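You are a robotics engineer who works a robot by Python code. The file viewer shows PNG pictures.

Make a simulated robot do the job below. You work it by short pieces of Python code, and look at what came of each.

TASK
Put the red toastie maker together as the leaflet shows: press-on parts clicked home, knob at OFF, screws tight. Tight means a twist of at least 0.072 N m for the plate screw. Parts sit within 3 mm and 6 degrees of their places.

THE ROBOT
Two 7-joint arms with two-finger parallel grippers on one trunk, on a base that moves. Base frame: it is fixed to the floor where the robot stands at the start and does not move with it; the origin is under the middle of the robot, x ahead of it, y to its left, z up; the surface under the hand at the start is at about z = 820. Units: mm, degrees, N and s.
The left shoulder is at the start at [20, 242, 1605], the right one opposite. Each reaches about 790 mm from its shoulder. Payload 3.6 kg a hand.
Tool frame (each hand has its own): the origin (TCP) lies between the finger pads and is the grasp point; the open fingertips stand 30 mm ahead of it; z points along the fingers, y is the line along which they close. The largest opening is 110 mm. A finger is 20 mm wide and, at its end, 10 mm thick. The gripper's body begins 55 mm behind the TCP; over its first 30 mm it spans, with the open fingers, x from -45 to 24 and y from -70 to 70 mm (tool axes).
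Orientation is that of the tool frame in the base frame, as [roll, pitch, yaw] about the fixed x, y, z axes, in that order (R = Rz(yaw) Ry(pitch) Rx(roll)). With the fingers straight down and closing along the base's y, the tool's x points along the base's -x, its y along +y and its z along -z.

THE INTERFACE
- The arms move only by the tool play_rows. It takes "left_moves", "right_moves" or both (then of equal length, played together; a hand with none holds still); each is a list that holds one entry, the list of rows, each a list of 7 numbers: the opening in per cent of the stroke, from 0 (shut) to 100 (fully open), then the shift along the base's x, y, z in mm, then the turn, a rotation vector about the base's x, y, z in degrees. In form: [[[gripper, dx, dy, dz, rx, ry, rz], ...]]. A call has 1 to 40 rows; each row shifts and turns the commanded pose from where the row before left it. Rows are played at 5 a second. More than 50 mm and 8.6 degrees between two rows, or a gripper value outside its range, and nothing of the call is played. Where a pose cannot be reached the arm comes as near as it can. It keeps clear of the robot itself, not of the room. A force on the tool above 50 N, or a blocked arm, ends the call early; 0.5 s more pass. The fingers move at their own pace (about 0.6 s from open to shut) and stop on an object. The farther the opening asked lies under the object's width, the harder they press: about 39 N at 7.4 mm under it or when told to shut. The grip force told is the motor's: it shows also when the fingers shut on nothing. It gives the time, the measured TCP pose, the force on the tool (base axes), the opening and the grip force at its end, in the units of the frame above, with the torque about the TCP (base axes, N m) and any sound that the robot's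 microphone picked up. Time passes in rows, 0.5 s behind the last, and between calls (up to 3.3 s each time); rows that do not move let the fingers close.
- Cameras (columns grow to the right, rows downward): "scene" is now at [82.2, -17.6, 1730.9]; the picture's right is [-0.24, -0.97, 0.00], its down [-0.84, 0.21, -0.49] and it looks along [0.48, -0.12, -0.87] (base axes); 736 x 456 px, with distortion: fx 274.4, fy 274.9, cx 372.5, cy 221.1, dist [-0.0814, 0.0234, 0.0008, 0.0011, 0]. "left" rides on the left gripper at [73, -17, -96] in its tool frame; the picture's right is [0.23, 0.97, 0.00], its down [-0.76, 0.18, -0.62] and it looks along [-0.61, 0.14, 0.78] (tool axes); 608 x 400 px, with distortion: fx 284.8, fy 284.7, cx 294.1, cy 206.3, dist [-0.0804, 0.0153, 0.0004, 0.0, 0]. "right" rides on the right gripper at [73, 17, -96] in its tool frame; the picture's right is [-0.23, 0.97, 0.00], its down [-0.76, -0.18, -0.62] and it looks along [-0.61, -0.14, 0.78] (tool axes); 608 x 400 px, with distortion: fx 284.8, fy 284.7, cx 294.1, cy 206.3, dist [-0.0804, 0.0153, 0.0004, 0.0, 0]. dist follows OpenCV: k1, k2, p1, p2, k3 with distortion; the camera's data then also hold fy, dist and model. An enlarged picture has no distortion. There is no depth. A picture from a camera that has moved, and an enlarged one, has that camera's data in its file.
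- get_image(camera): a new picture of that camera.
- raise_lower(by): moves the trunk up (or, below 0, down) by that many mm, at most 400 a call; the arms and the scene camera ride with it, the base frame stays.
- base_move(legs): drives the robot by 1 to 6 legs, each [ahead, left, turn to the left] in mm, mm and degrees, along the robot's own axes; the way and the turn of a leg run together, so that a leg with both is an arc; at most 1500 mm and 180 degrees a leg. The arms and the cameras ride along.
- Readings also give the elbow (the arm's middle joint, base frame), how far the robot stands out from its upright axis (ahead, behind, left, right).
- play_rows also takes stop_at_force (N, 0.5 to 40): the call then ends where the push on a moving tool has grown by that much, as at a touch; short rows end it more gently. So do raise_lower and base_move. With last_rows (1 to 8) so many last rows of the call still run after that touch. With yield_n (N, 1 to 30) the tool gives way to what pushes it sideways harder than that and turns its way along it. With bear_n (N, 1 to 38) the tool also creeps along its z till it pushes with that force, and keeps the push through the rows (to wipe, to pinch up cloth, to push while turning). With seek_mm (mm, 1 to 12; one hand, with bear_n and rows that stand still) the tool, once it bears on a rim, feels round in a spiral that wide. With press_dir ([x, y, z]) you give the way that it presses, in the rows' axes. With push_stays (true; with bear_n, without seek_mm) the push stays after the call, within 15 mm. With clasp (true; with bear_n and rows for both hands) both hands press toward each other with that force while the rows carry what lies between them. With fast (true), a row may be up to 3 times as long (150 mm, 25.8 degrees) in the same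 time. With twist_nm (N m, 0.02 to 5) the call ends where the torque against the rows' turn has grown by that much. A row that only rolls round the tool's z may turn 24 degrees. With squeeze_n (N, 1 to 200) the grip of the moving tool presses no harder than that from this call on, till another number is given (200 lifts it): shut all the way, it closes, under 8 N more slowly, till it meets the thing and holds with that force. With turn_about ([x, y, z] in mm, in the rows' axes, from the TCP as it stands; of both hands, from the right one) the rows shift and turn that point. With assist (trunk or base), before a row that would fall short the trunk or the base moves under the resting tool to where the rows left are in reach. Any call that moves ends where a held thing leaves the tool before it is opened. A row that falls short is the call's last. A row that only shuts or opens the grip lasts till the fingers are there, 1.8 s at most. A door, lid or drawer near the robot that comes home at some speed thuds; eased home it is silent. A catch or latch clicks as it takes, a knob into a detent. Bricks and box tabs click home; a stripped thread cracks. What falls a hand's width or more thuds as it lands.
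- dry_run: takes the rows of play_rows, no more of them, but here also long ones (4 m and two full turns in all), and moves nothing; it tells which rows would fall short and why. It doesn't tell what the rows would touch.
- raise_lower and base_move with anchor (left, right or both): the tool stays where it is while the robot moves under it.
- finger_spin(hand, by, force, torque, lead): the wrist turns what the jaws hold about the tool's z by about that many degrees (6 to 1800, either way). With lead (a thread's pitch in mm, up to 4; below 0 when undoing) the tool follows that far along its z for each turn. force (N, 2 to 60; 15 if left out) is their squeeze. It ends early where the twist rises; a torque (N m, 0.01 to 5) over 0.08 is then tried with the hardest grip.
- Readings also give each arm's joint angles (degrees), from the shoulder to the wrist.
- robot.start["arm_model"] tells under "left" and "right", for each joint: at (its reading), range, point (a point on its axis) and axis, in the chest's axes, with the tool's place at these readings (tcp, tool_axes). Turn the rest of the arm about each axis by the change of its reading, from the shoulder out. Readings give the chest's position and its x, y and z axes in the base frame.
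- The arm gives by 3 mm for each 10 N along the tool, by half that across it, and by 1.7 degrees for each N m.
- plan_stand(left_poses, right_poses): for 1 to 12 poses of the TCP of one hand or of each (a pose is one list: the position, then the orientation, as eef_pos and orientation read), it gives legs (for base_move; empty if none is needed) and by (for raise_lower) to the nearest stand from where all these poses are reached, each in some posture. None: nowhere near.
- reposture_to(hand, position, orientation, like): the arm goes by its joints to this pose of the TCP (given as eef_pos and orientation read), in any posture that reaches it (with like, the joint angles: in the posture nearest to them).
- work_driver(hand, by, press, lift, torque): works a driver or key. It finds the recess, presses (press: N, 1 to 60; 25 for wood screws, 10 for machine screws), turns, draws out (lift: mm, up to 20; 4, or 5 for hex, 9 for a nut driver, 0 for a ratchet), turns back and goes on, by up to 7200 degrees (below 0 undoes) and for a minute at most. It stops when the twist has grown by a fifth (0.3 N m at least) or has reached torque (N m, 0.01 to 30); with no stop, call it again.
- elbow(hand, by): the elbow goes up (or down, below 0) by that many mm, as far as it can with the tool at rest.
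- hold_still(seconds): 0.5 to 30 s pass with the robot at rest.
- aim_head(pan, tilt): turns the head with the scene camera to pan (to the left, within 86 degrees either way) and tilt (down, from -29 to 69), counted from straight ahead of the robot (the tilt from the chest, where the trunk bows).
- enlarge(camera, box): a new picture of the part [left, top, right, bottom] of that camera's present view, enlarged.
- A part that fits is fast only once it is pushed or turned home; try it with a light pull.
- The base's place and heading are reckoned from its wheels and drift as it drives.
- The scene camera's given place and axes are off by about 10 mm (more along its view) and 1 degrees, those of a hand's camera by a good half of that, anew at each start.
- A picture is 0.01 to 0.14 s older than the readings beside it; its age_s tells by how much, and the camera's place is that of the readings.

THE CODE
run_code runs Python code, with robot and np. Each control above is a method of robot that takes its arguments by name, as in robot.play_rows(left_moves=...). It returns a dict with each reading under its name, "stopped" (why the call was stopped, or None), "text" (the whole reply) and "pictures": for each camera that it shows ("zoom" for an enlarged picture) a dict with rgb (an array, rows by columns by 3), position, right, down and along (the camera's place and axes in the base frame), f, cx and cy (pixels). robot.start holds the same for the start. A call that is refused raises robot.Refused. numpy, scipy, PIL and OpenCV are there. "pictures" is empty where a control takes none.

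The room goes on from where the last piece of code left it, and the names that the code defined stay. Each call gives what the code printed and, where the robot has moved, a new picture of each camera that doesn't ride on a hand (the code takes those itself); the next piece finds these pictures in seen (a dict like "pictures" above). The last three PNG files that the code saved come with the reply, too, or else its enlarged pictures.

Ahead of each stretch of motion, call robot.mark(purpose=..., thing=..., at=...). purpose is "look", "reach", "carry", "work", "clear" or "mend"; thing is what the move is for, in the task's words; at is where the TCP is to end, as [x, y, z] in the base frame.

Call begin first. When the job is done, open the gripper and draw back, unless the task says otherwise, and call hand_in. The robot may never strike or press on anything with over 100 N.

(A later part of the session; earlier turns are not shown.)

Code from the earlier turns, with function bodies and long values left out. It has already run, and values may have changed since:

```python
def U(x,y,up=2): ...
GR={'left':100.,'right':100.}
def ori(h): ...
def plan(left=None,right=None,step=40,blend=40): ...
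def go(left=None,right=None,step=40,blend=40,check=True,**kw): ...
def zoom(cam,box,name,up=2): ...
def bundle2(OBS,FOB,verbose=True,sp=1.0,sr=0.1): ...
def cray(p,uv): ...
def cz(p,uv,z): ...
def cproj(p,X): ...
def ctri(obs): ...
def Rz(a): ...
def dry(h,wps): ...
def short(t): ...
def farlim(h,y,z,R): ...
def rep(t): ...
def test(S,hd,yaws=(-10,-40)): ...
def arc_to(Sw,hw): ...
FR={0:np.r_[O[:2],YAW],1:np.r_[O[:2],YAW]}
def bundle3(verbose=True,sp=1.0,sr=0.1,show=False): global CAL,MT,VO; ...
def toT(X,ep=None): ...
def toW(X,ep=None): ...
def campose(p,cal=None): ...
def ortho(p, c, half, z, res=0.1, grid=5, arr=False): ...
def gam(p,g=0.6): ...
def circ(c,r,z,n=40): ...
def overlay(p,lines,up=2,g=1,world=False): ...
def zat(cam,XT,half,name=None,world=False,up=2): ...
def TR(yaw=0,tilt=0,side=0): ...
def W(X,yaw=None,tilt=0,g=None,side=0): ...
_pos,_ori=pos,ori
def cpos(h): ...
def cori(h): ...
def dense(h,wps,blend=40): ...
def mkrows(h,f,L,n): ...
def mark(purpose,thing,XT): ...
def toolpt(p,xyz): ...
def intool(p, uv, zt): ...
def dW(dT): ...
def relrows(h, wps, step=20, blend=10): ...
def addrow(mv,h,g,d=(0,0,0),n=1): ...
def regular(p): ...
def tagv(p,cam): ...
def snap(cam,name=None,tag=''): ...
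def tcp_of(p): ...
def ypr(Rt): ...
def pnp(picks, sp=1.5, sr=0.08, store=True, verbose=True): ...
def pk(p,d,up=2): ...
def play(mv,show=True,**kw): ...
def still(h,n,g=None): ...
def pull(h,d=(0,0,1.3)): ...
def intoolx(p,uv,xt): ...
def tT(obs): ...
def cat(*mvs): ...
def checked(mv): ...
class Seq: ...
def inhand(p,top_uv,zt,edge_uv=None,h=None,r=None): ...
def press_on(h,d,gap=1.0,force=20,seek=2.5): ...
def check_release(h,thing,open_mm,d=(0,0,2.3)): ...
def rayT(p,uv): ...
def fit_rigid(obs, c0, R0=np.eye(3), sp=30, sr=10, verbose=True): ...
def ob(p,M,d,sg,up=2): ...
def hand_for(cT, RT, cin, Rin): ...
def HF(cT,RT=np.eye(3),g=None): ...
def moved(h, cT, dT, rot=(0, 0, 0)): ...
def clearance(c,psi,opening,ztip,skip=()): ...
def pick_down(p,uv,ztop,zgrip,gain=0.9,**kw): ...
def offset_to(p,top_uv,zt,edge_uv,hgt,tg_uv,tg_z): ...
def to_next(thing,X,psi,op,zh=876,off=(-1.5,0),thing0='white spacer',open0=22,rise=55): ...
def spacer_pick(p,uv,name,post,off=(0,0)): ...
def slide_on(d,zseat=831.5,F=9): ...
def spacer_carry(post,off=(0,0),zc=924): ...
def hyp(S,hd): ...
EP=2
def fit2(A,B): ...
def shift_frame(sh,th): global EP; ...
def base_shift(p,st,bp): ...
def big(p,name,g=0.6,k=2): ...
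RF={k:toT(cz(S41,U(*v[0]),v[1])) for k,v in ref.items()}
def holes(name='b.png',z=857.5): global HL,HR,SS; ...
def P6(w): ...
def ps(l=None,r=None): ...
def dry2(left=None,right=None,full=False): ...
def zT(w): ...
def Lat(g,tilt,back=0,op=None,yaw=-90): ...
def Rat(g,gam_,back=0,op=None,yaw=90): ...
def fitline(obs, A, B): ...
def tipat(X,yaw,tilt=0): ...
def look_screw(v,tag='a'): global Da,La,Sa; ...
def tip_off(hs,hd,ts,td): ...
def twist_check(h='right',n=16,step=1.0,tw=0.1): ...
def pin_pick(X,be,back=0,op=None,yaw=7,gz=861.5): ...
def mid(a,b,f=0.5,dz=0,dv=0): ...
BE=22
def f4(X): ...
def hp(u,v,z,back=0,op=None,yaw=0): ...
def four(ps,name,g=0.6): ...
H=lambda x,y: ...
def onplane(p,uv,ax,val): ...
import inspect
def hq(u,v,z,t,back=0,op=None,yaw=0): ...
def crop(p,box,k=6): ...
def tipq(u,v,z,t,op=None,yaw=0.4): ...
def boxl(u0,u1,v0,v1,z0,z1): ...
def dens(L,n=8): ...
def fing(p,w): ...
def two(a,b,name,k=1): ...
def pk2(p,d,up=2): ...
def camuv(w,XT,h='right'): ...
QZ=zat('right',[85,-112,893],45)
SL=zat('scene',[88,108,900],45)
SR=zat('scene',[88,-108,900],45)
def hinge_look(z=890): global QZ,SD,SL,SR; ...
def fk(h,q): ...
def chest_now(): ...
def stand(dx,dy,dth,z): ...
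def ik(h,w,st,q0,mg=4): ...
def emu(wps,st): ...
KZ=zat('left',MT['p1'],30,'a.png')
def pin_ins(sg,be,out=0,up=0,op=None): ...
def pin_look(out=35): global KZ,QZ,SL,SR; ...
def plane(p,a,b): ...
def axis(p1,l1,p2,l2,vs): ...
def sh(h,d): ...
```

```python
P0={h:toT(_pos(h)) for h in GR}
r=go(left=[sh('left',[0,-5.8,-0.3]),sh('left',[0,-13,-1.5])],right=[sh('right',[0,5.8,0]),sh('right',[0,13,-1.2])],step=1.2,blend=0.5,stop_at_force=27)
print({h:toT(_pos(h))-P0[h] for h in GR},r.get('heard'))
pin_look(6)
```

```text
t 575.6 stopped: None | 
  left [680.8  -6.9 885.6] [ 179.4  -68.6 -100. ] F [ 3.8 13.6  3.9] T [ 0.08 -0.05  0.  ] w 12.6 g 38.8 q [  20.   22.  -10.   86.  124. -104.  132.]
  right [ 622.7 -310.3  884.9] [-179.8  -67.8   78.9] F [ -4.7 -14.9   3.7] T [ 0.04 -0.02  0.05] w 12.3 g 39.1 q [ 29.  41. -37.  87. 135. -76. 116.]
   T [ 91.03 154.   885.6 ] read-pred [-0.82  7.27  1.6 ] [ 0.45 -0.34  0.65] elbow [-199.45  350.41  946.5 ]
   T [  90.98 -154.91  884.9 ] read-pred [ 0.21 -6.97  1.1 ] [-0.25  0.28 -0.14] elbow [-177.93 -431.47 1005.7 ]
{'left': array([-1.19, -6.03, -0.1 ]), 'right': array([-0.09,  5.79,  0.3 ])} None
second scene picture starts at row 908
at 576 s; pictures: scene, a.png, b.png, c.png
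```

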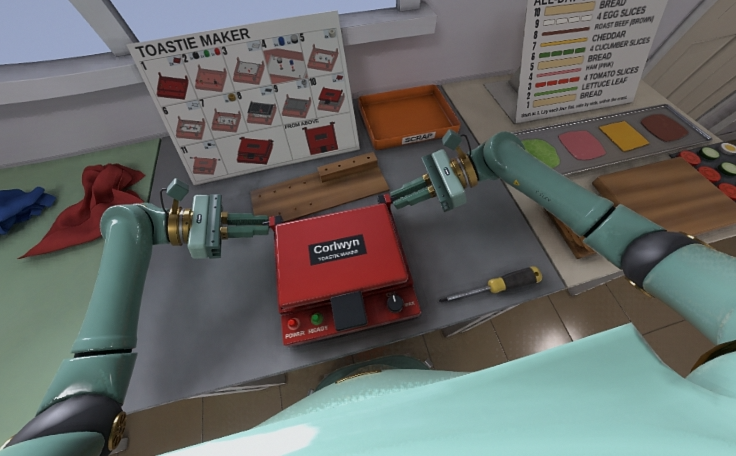

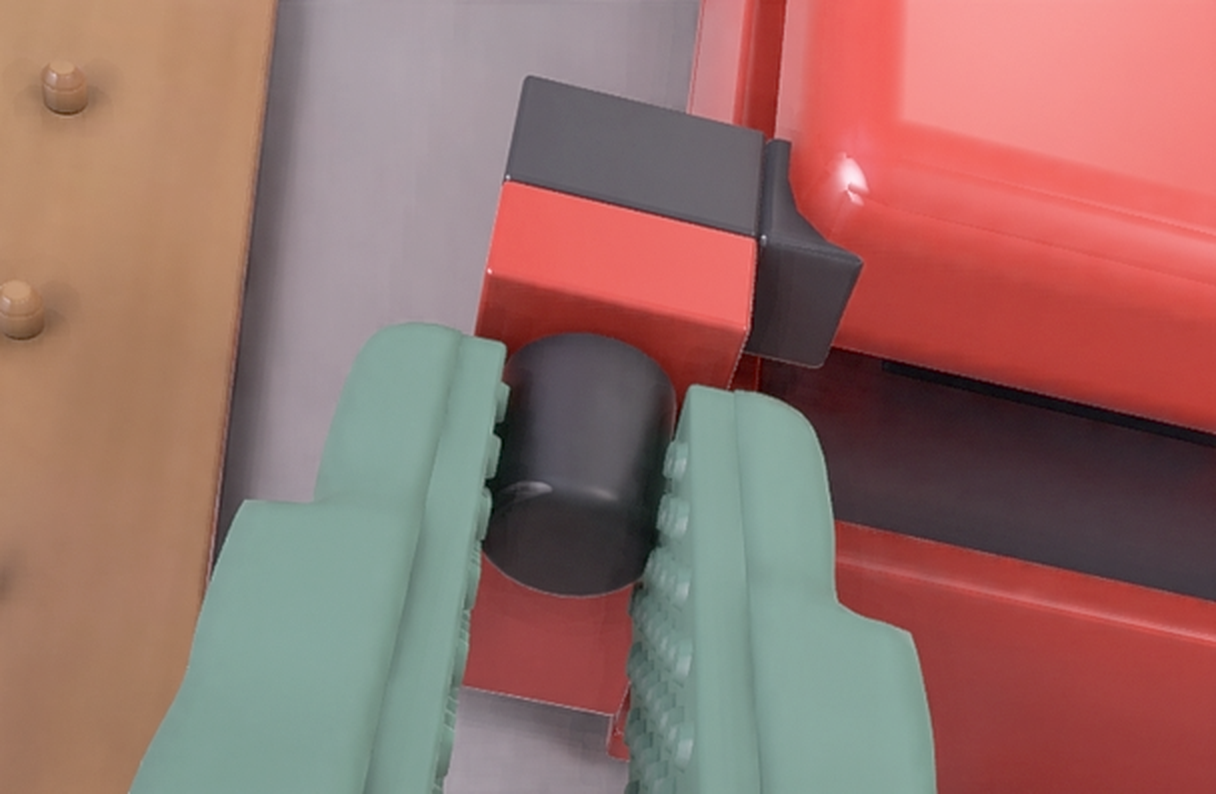

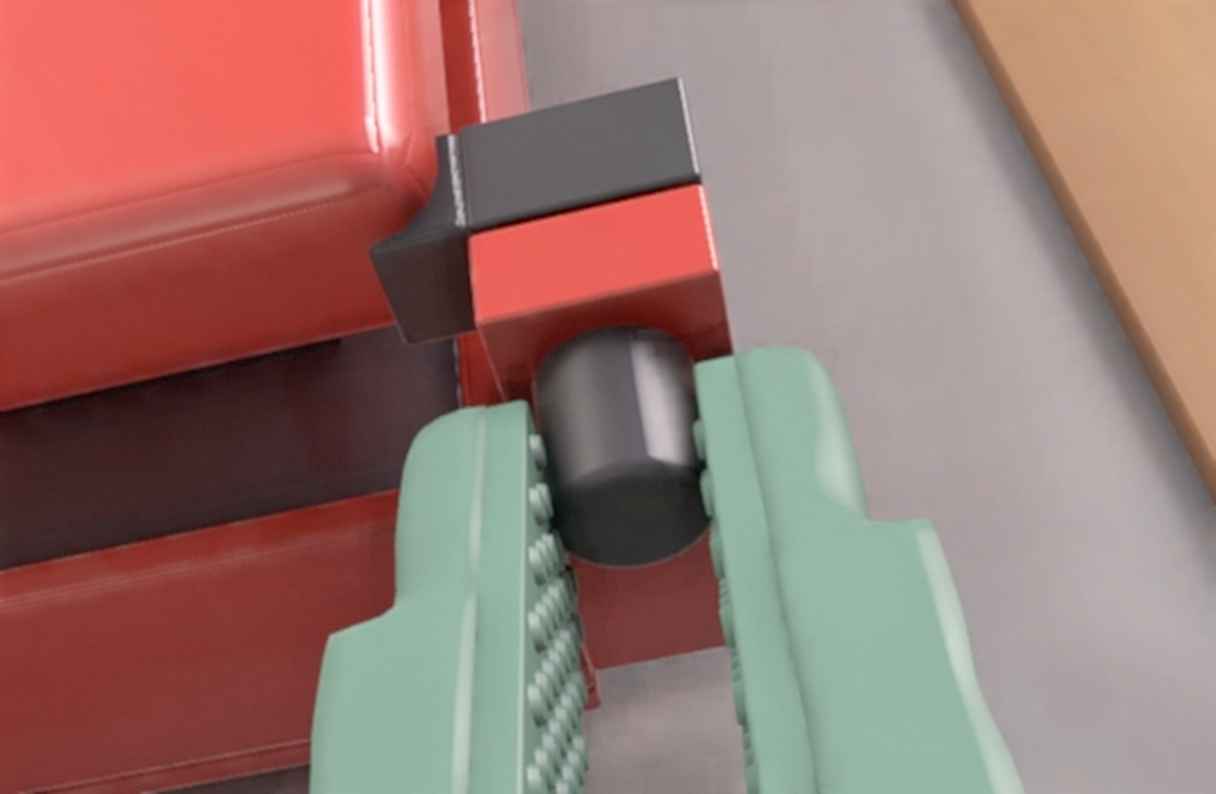

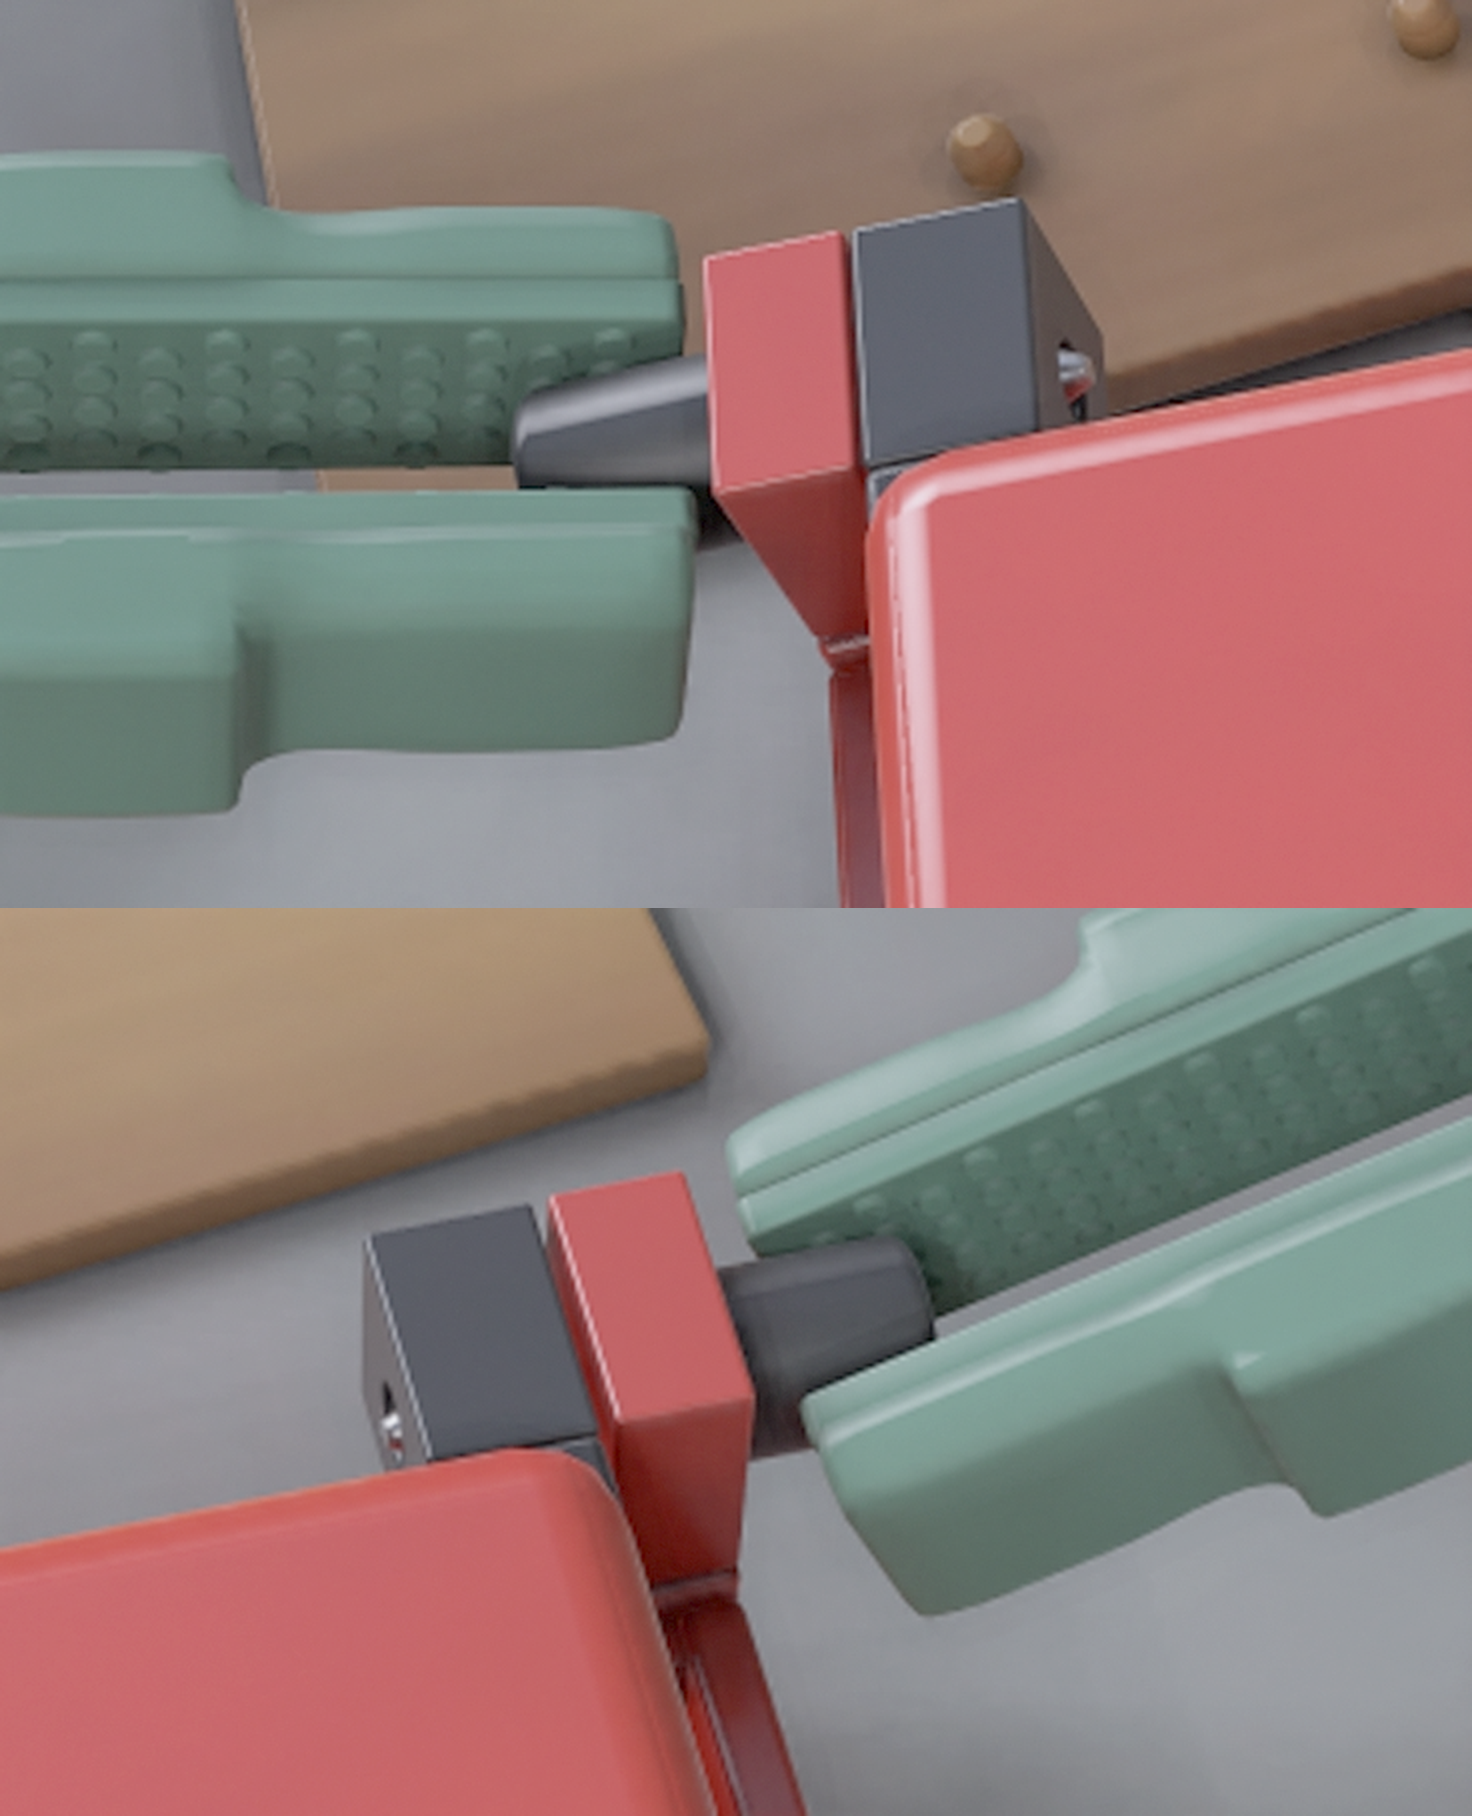

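```python
import linecache
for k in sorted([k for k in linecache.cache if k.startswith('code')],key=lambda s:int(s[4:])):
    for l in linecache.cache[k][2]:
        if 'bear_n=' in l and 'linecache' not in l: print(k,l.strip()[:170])
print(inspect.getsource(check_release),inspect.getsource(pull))
Z=zoom('scene',[170,125,300,190],'a.png');Z=zoom('scene',[165,135,245,185],'b.png');Z=zoom('scene',[125,10,365,185],'c.png')
```

```text
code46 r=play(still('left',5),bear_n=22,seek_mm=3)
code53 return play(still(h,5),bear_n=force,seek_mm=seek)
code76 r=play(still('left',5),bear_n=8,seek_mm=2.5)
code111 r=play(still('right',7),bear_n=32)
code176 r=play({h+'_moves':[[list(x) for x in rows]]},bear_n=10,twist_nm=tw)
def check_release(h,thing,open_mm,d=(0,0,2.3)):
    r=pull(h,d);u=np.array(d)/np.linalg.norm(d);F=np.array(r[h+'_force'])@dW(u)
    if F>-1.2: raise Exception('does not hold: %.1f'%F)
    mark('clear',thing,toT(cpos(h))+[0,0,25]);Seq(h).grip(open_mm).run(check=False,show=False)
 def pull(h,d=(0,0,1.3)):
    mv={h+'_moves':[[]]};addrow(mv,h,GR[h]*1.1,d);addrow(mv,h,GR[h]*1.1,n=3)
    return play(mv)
at 576 s; pictures: a.png, b.png, c.png
```

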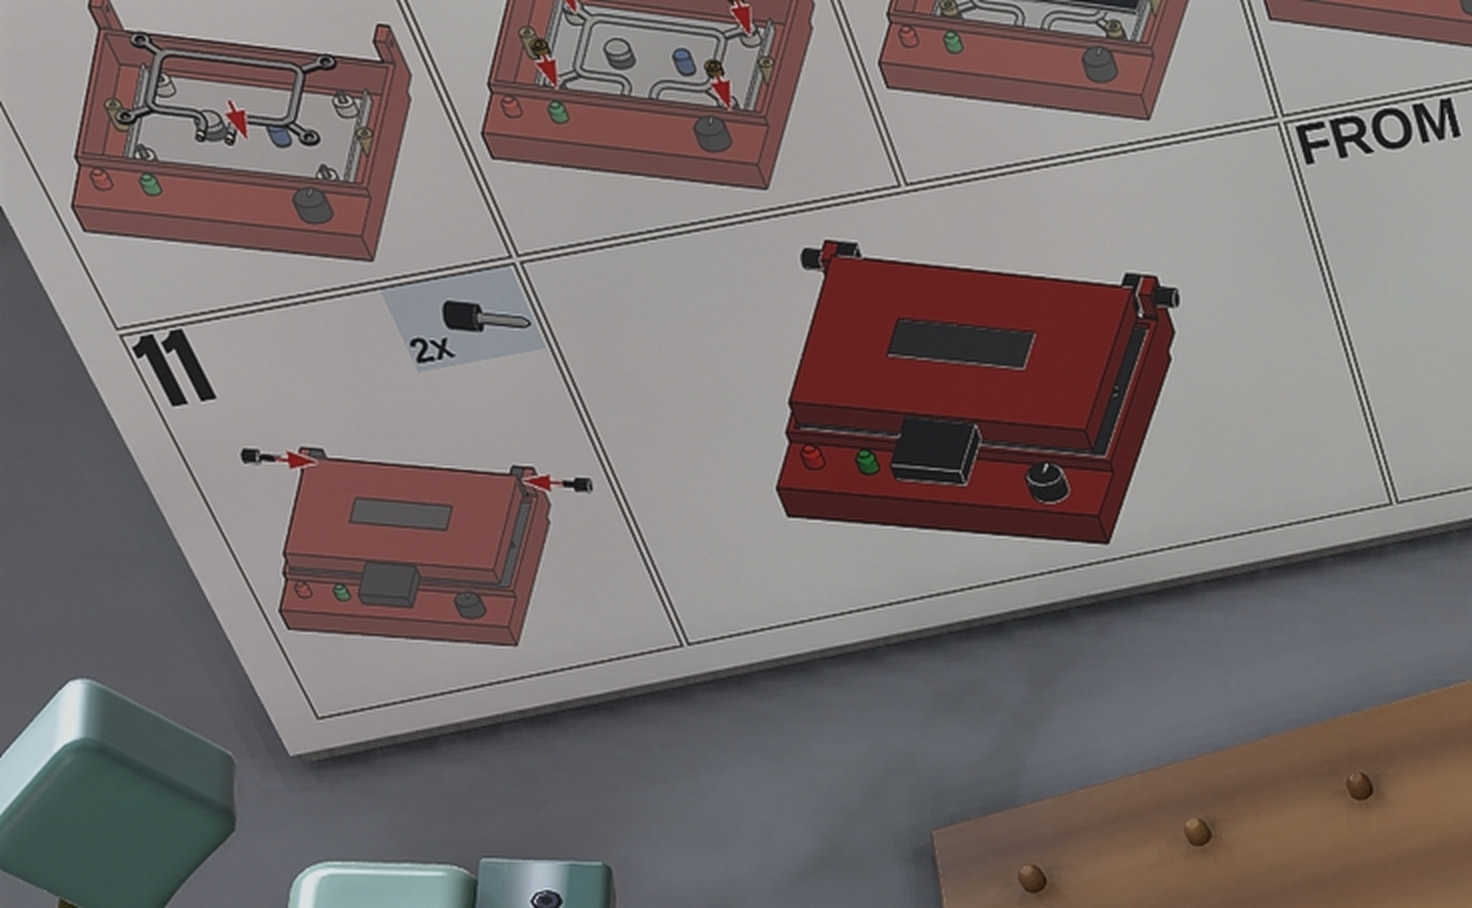

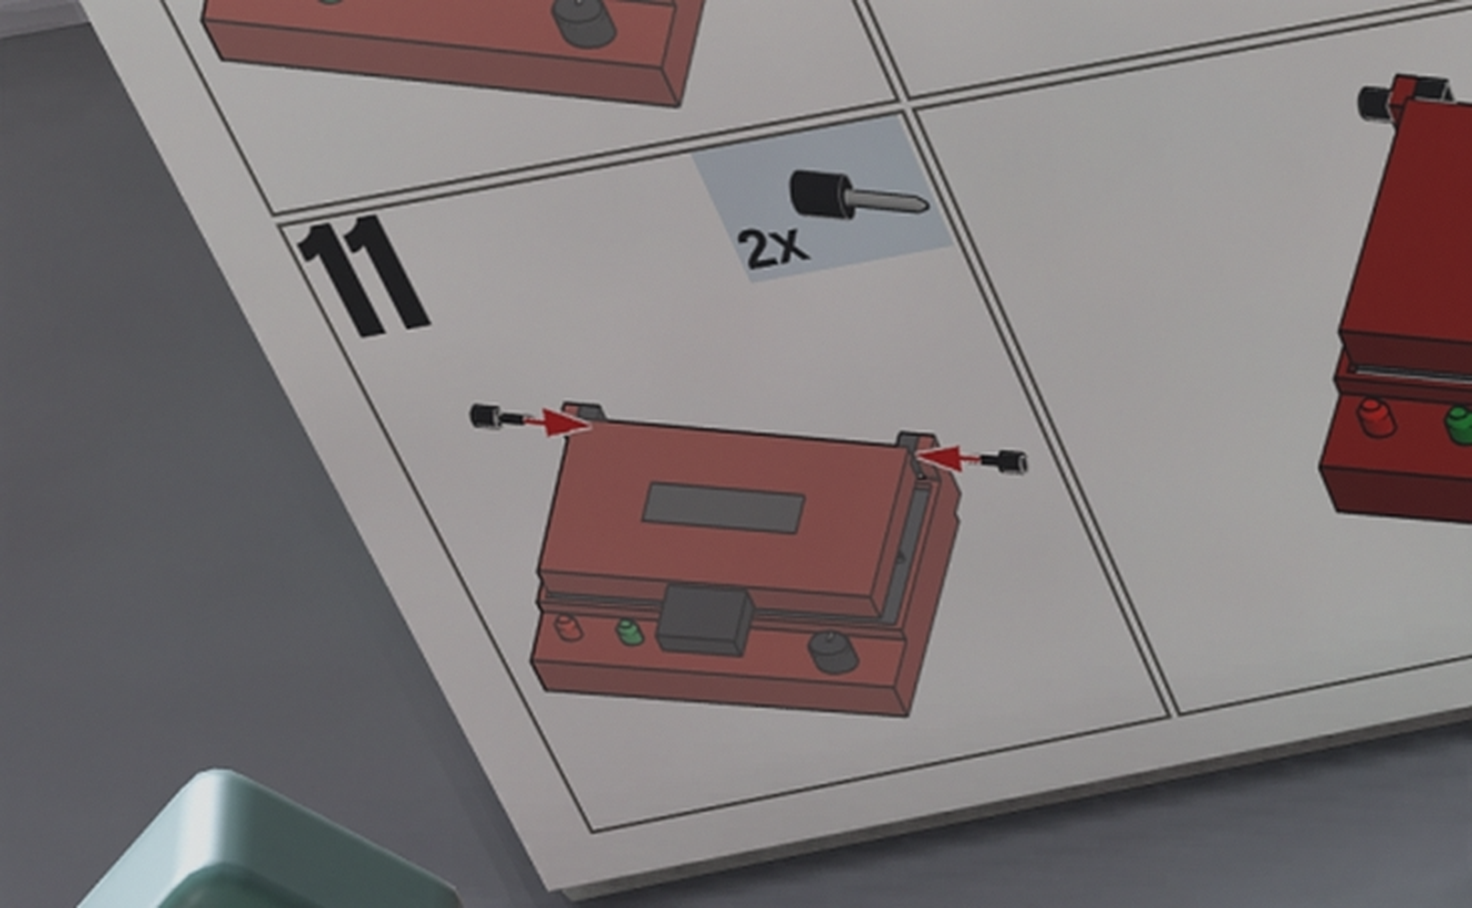

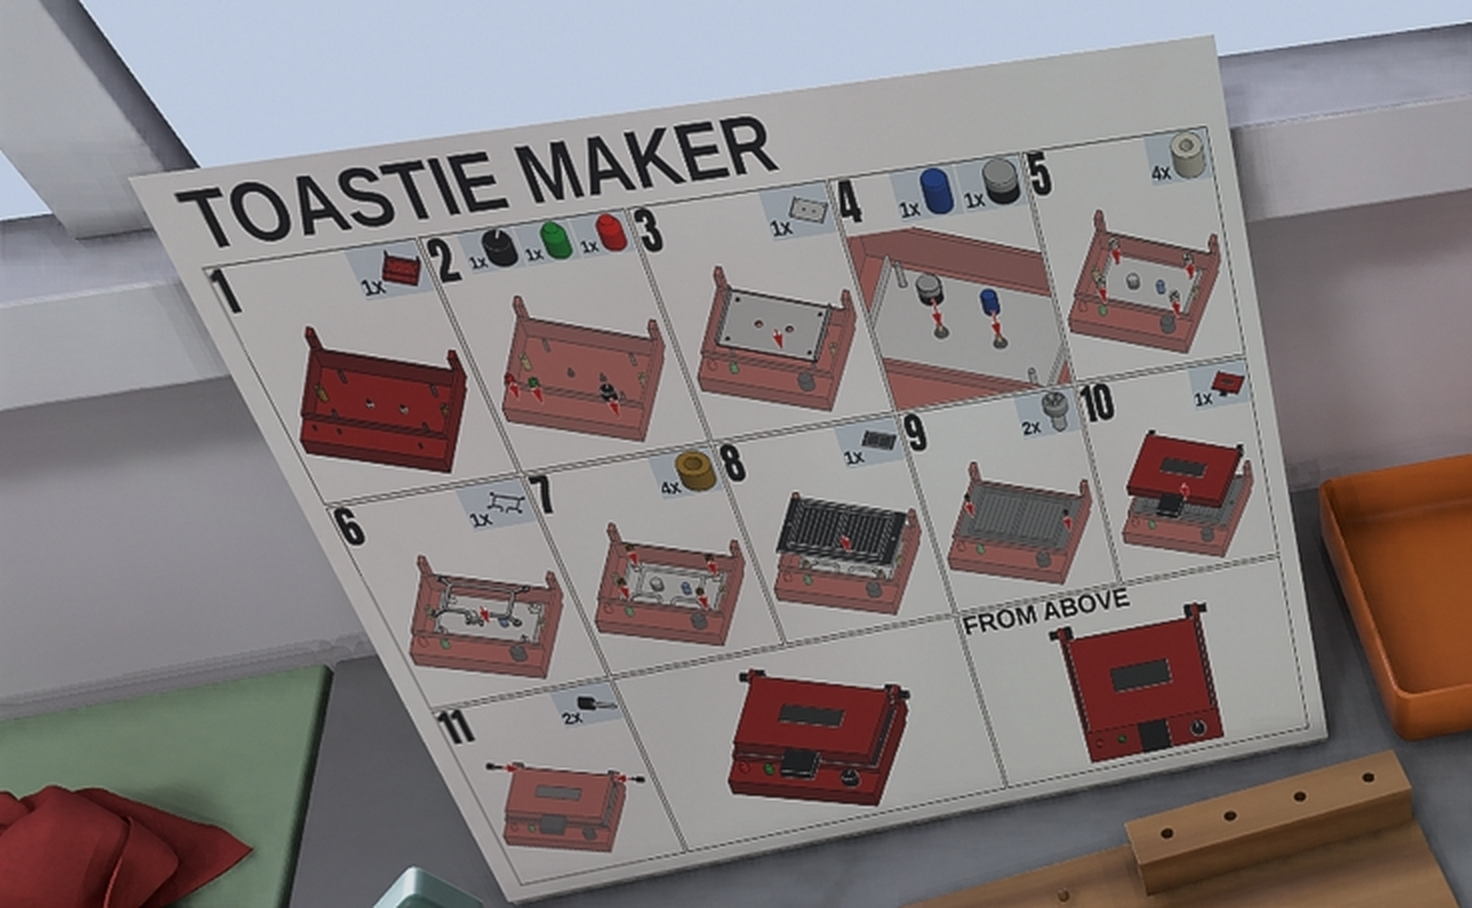

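```python
P1={h:toT(_pos(h)) for h in GR}
mv=plan(left=[sh('left',[-0.3,-6.5,0.2])],right=[sh('right',[0.3,6.5,0.2])],step=1.1,blend=0.1)
for h in GR: mv[h+'_moves'][0]+= [[GR[h],0,0,0,0,0,0]]*2
r=play(mv)
print({h:toT(_pos(h))-P1[h] for h in GR},r.get('heard'),[np.array(r[h+'_force'])@Rz(FR[EP][2]) for h in GR])
pin_look(6)
```

```text
t 578.0 stopped: None | 
  left [681.8  -9.4 884.9] [ 179.3  -68.5 -100. ] F [ 4.4 22.9  2.8] T [ 0.1   0.   -0.13] w 12.6 g 39.1 q [  21.   22.  -10.   86.  123. -103.  132.]
  right [ 622.5 -307.6  884.8] [-179.6  -67.3   78.8] F [ -5.1 -20.5   1.3] T [-0.12  0.    0.03] w 12.3 g 38.8 q [ 29.  41. -37.  88. 134. -76. 117.]
   T [ 92.48 151.74 884.9 ] read-pred [ 0.93 11.5   0.7 ] [ 0.55 -0.32  0.56] elbow [-193.83  356.68  948.3 ]
   T [  90.28 -152.3   884.8 ] read-pred [ -0.8  -10.86   0.8 ] [-0.73  0.45 -0.06] elbow [-174.51 -430.72 1004.5 ]
{'left': array([ 1.45, -2.27, -0.7 ]), 'right': array([-0.7 ,  2.61, -0.1 ])} None [array([ 0.02, 23.32,  2.8 ]), array([ -1.16, -21.09,   1.3 ])]
second scene picture starts at row 908
at 578 s; pictures: scene, a.png, b.png, c.png
```

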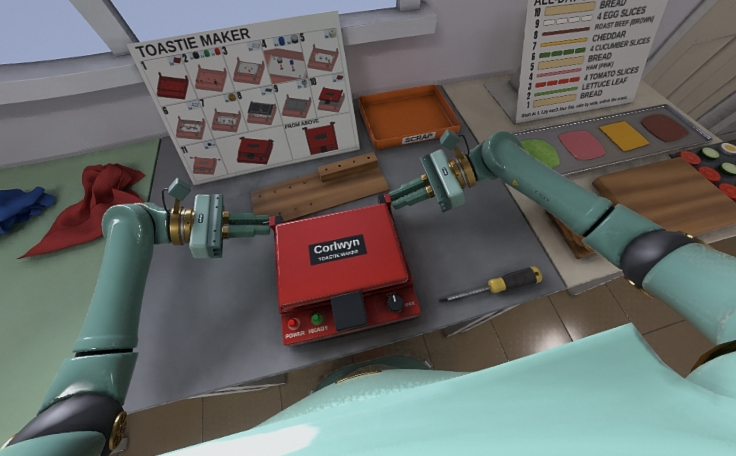

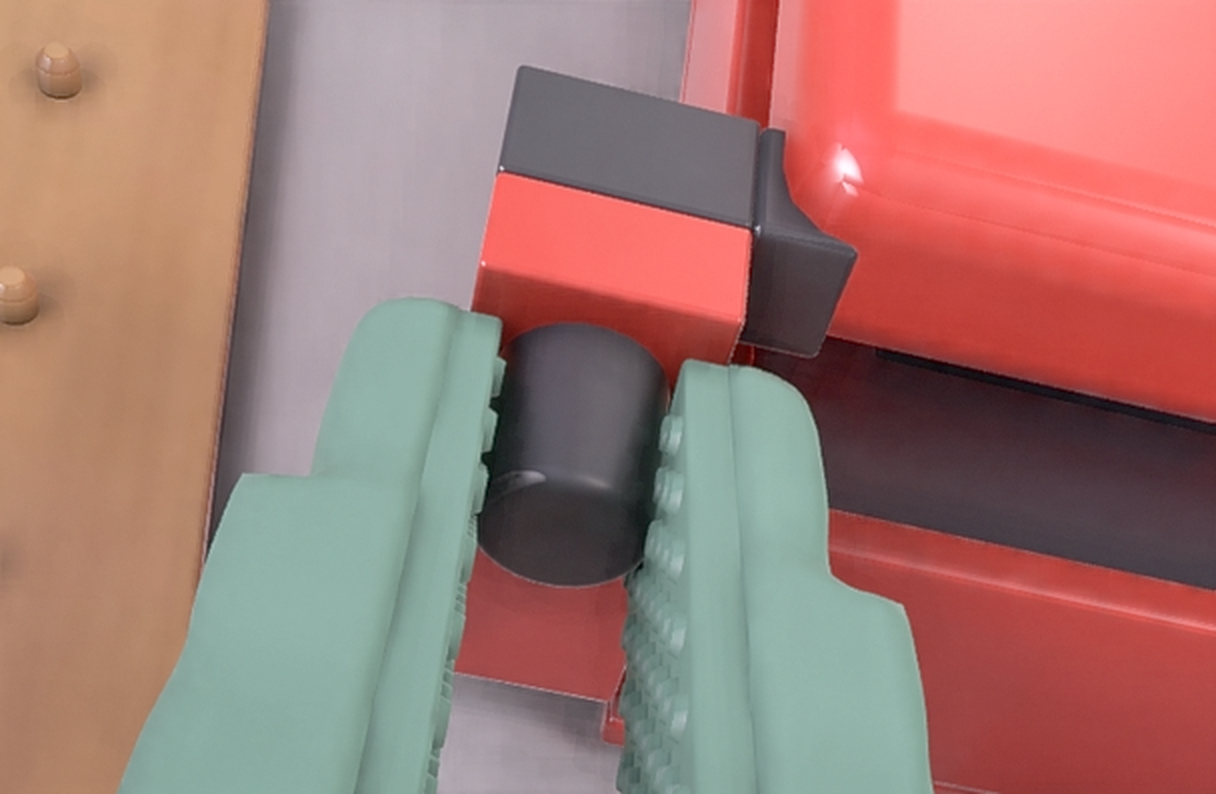

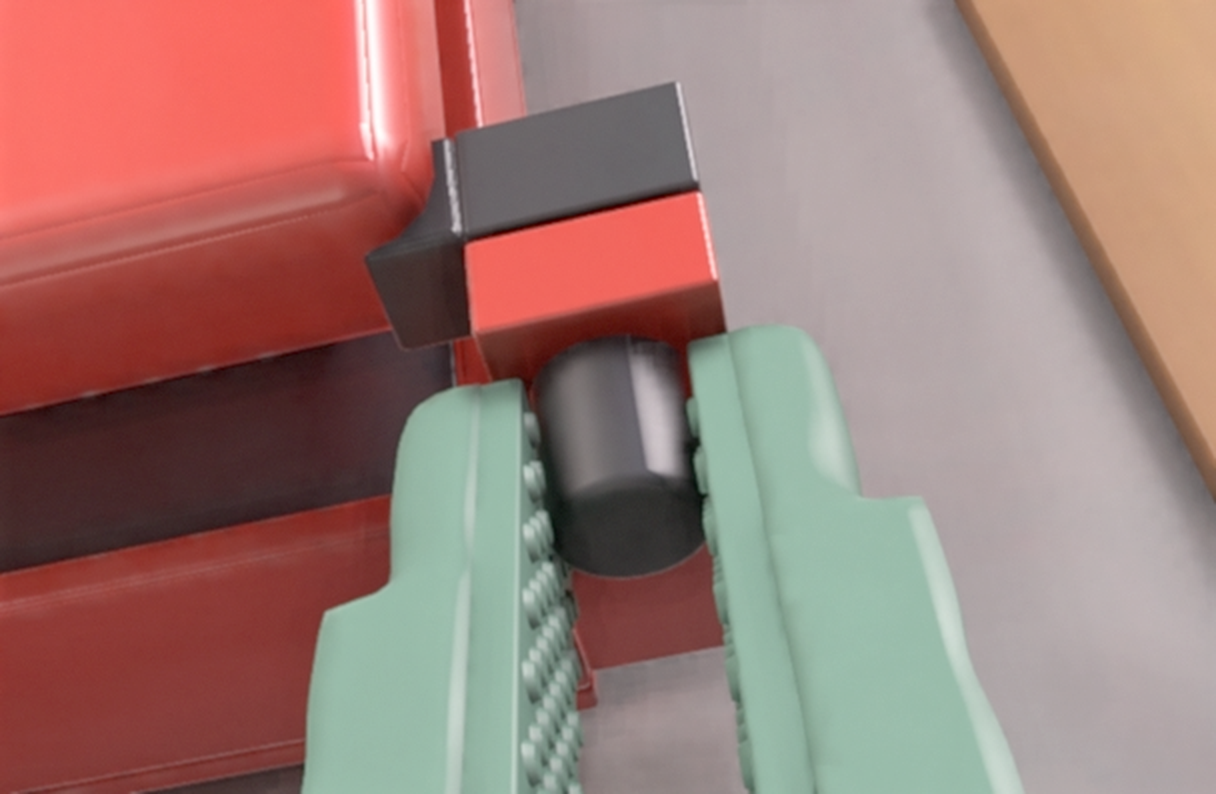

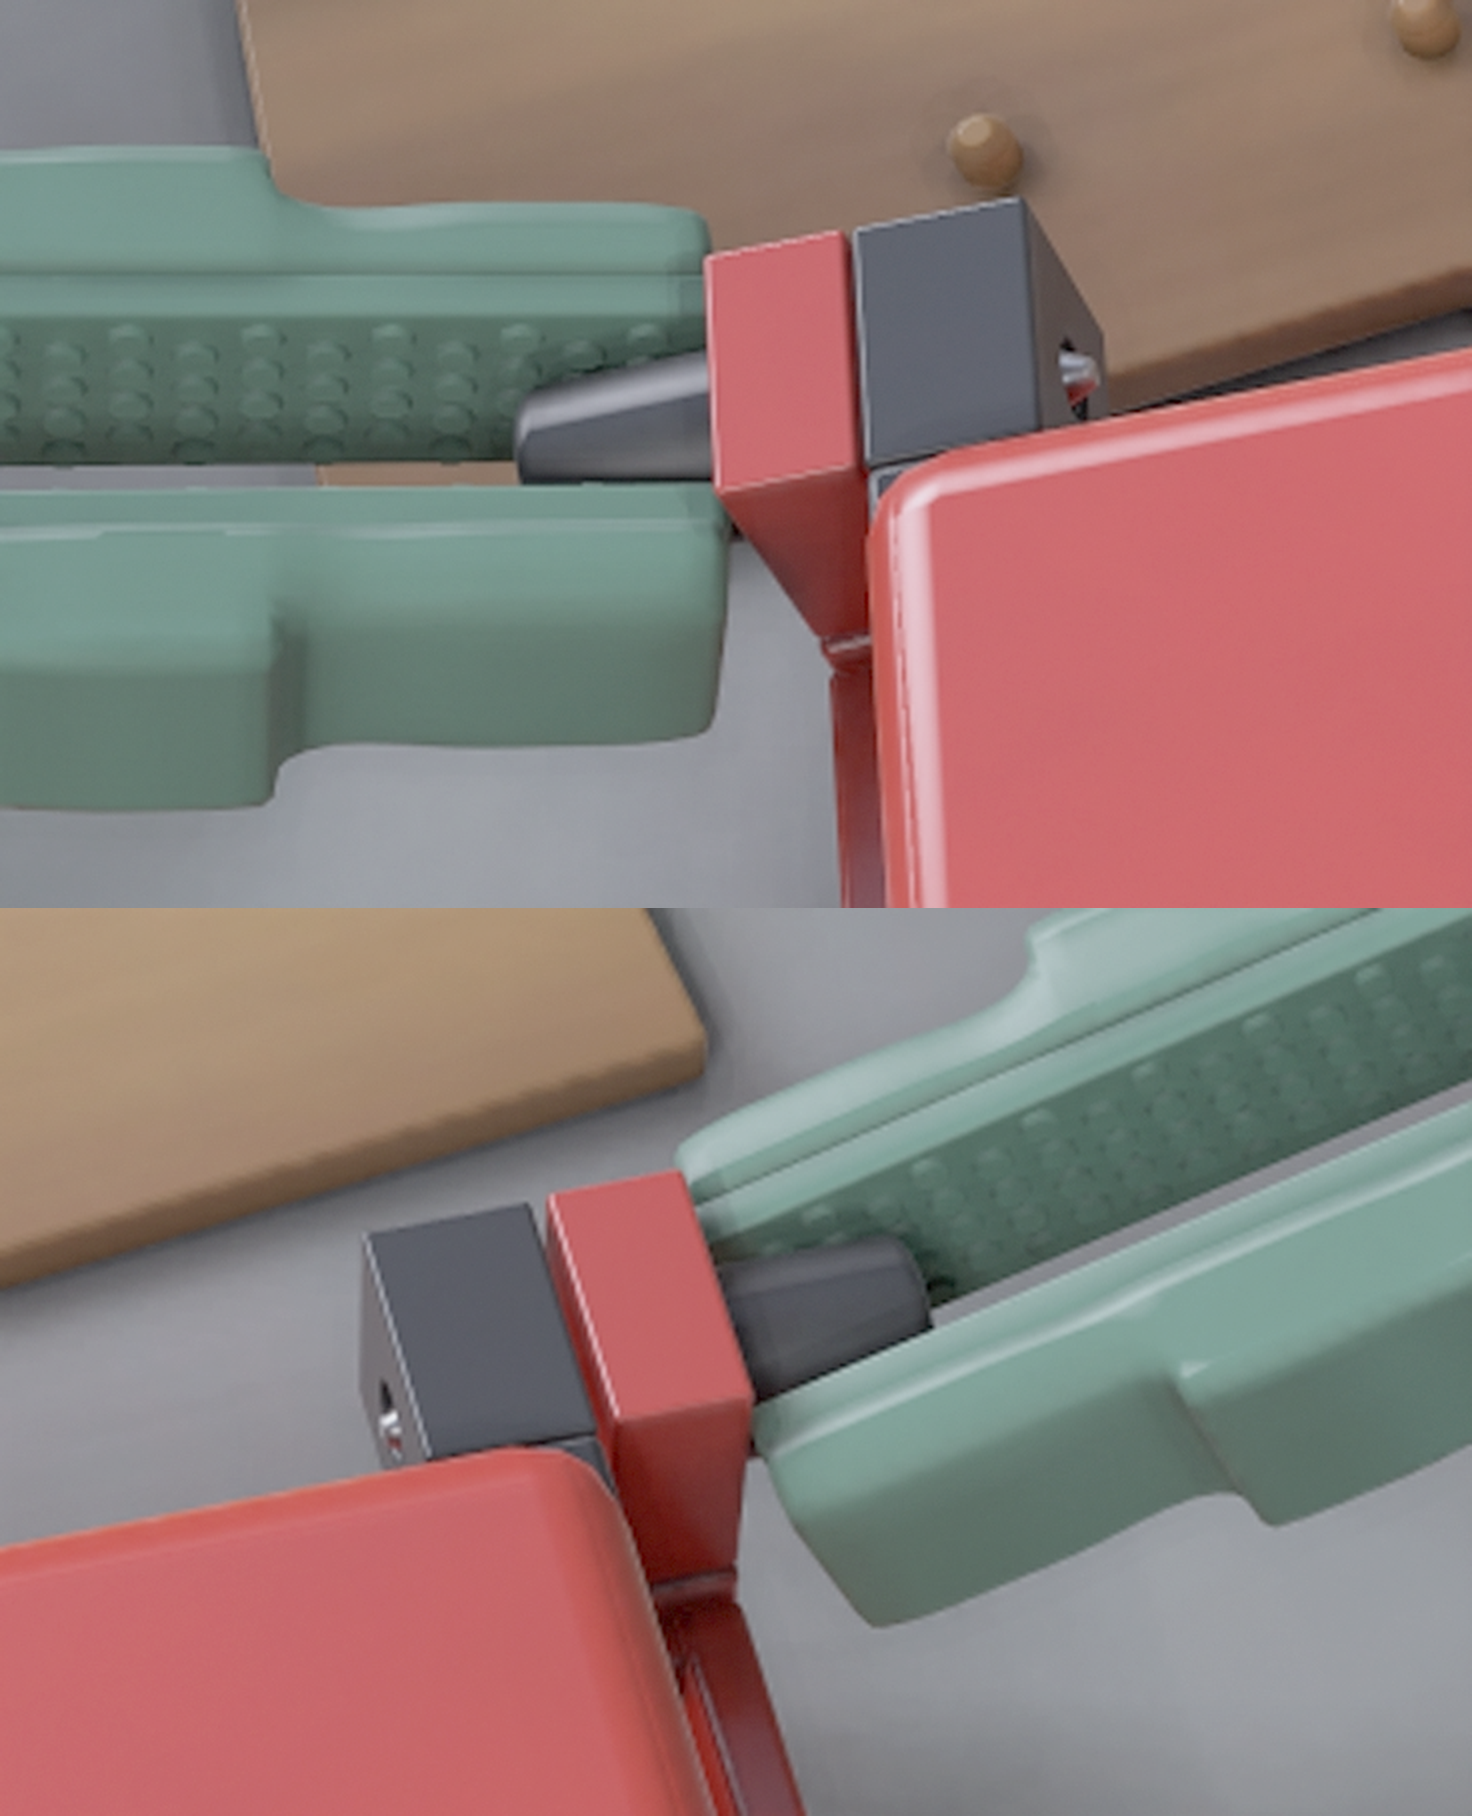

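```python
SL0,SR0=SL,SR
mv=plan(left=[sh('left',[0.3,13.2,0.9])],right=[sh('right',[-0.3,-12.8,0.8])],step=3,blend=0.1)
for h in GR: mv[h+'_moves'][0]+= [[GR[h],0,0,0,0,0,0]]*2
P2={h:toT(_pos(h)) for h in GR}
r=play(mv)
print({h:toT(_pos(h))-P2[h] for h in GR},r.get('heard'),[np.array(r[h+'_force'])@Rz(FR[EP][2]) for h in GR])
pin_look(6)
```

```text
t 579.9 stopped: None | 
  left [682.6  -7.3 885.2] [179.  -68.8 -99.8] F [-0.7 -1.   0.4] T [-0.03 -0.02  0.02] w 12.6 g 38.5 q [  21.   22.  -10.   86.  124. -103.  131.]
  right [ 622.6 -310.2  884. ] [-179.2  -67.9   78.5] F [ 1.2  0.5 -1.9] T [-0.05  0.   -0.03] w 12.3 g 39.2 q [ 29.  41. -37.  87. 135. -76. 116.]
   T [ 92.88 153.95 885.2 ] read-pred [1.02 0.51 0.1 ] [ 0.28 -0.16  0.48] elbow [-198.21  355.64  948.3 ]
   T [  90.87 -154.83  884.  ] read-pred [ 0.09 -0.59 -0.8 ] [-0.11  0.48  0.01] elbow [-176.37 -432.7  1004.7 ]
{'left': array([0.39, 2.21, 0.3 ]), 'right': array([ 0.59, -2.53, -0.8 ])} None [array([-0.5 , -1.11,  0.4 ]), array([ 1.08,  0.72, -1.9 ])]
second scene picture starts at row 908
at 580 s; pictures: scene, a.png, b.png, c.png
```

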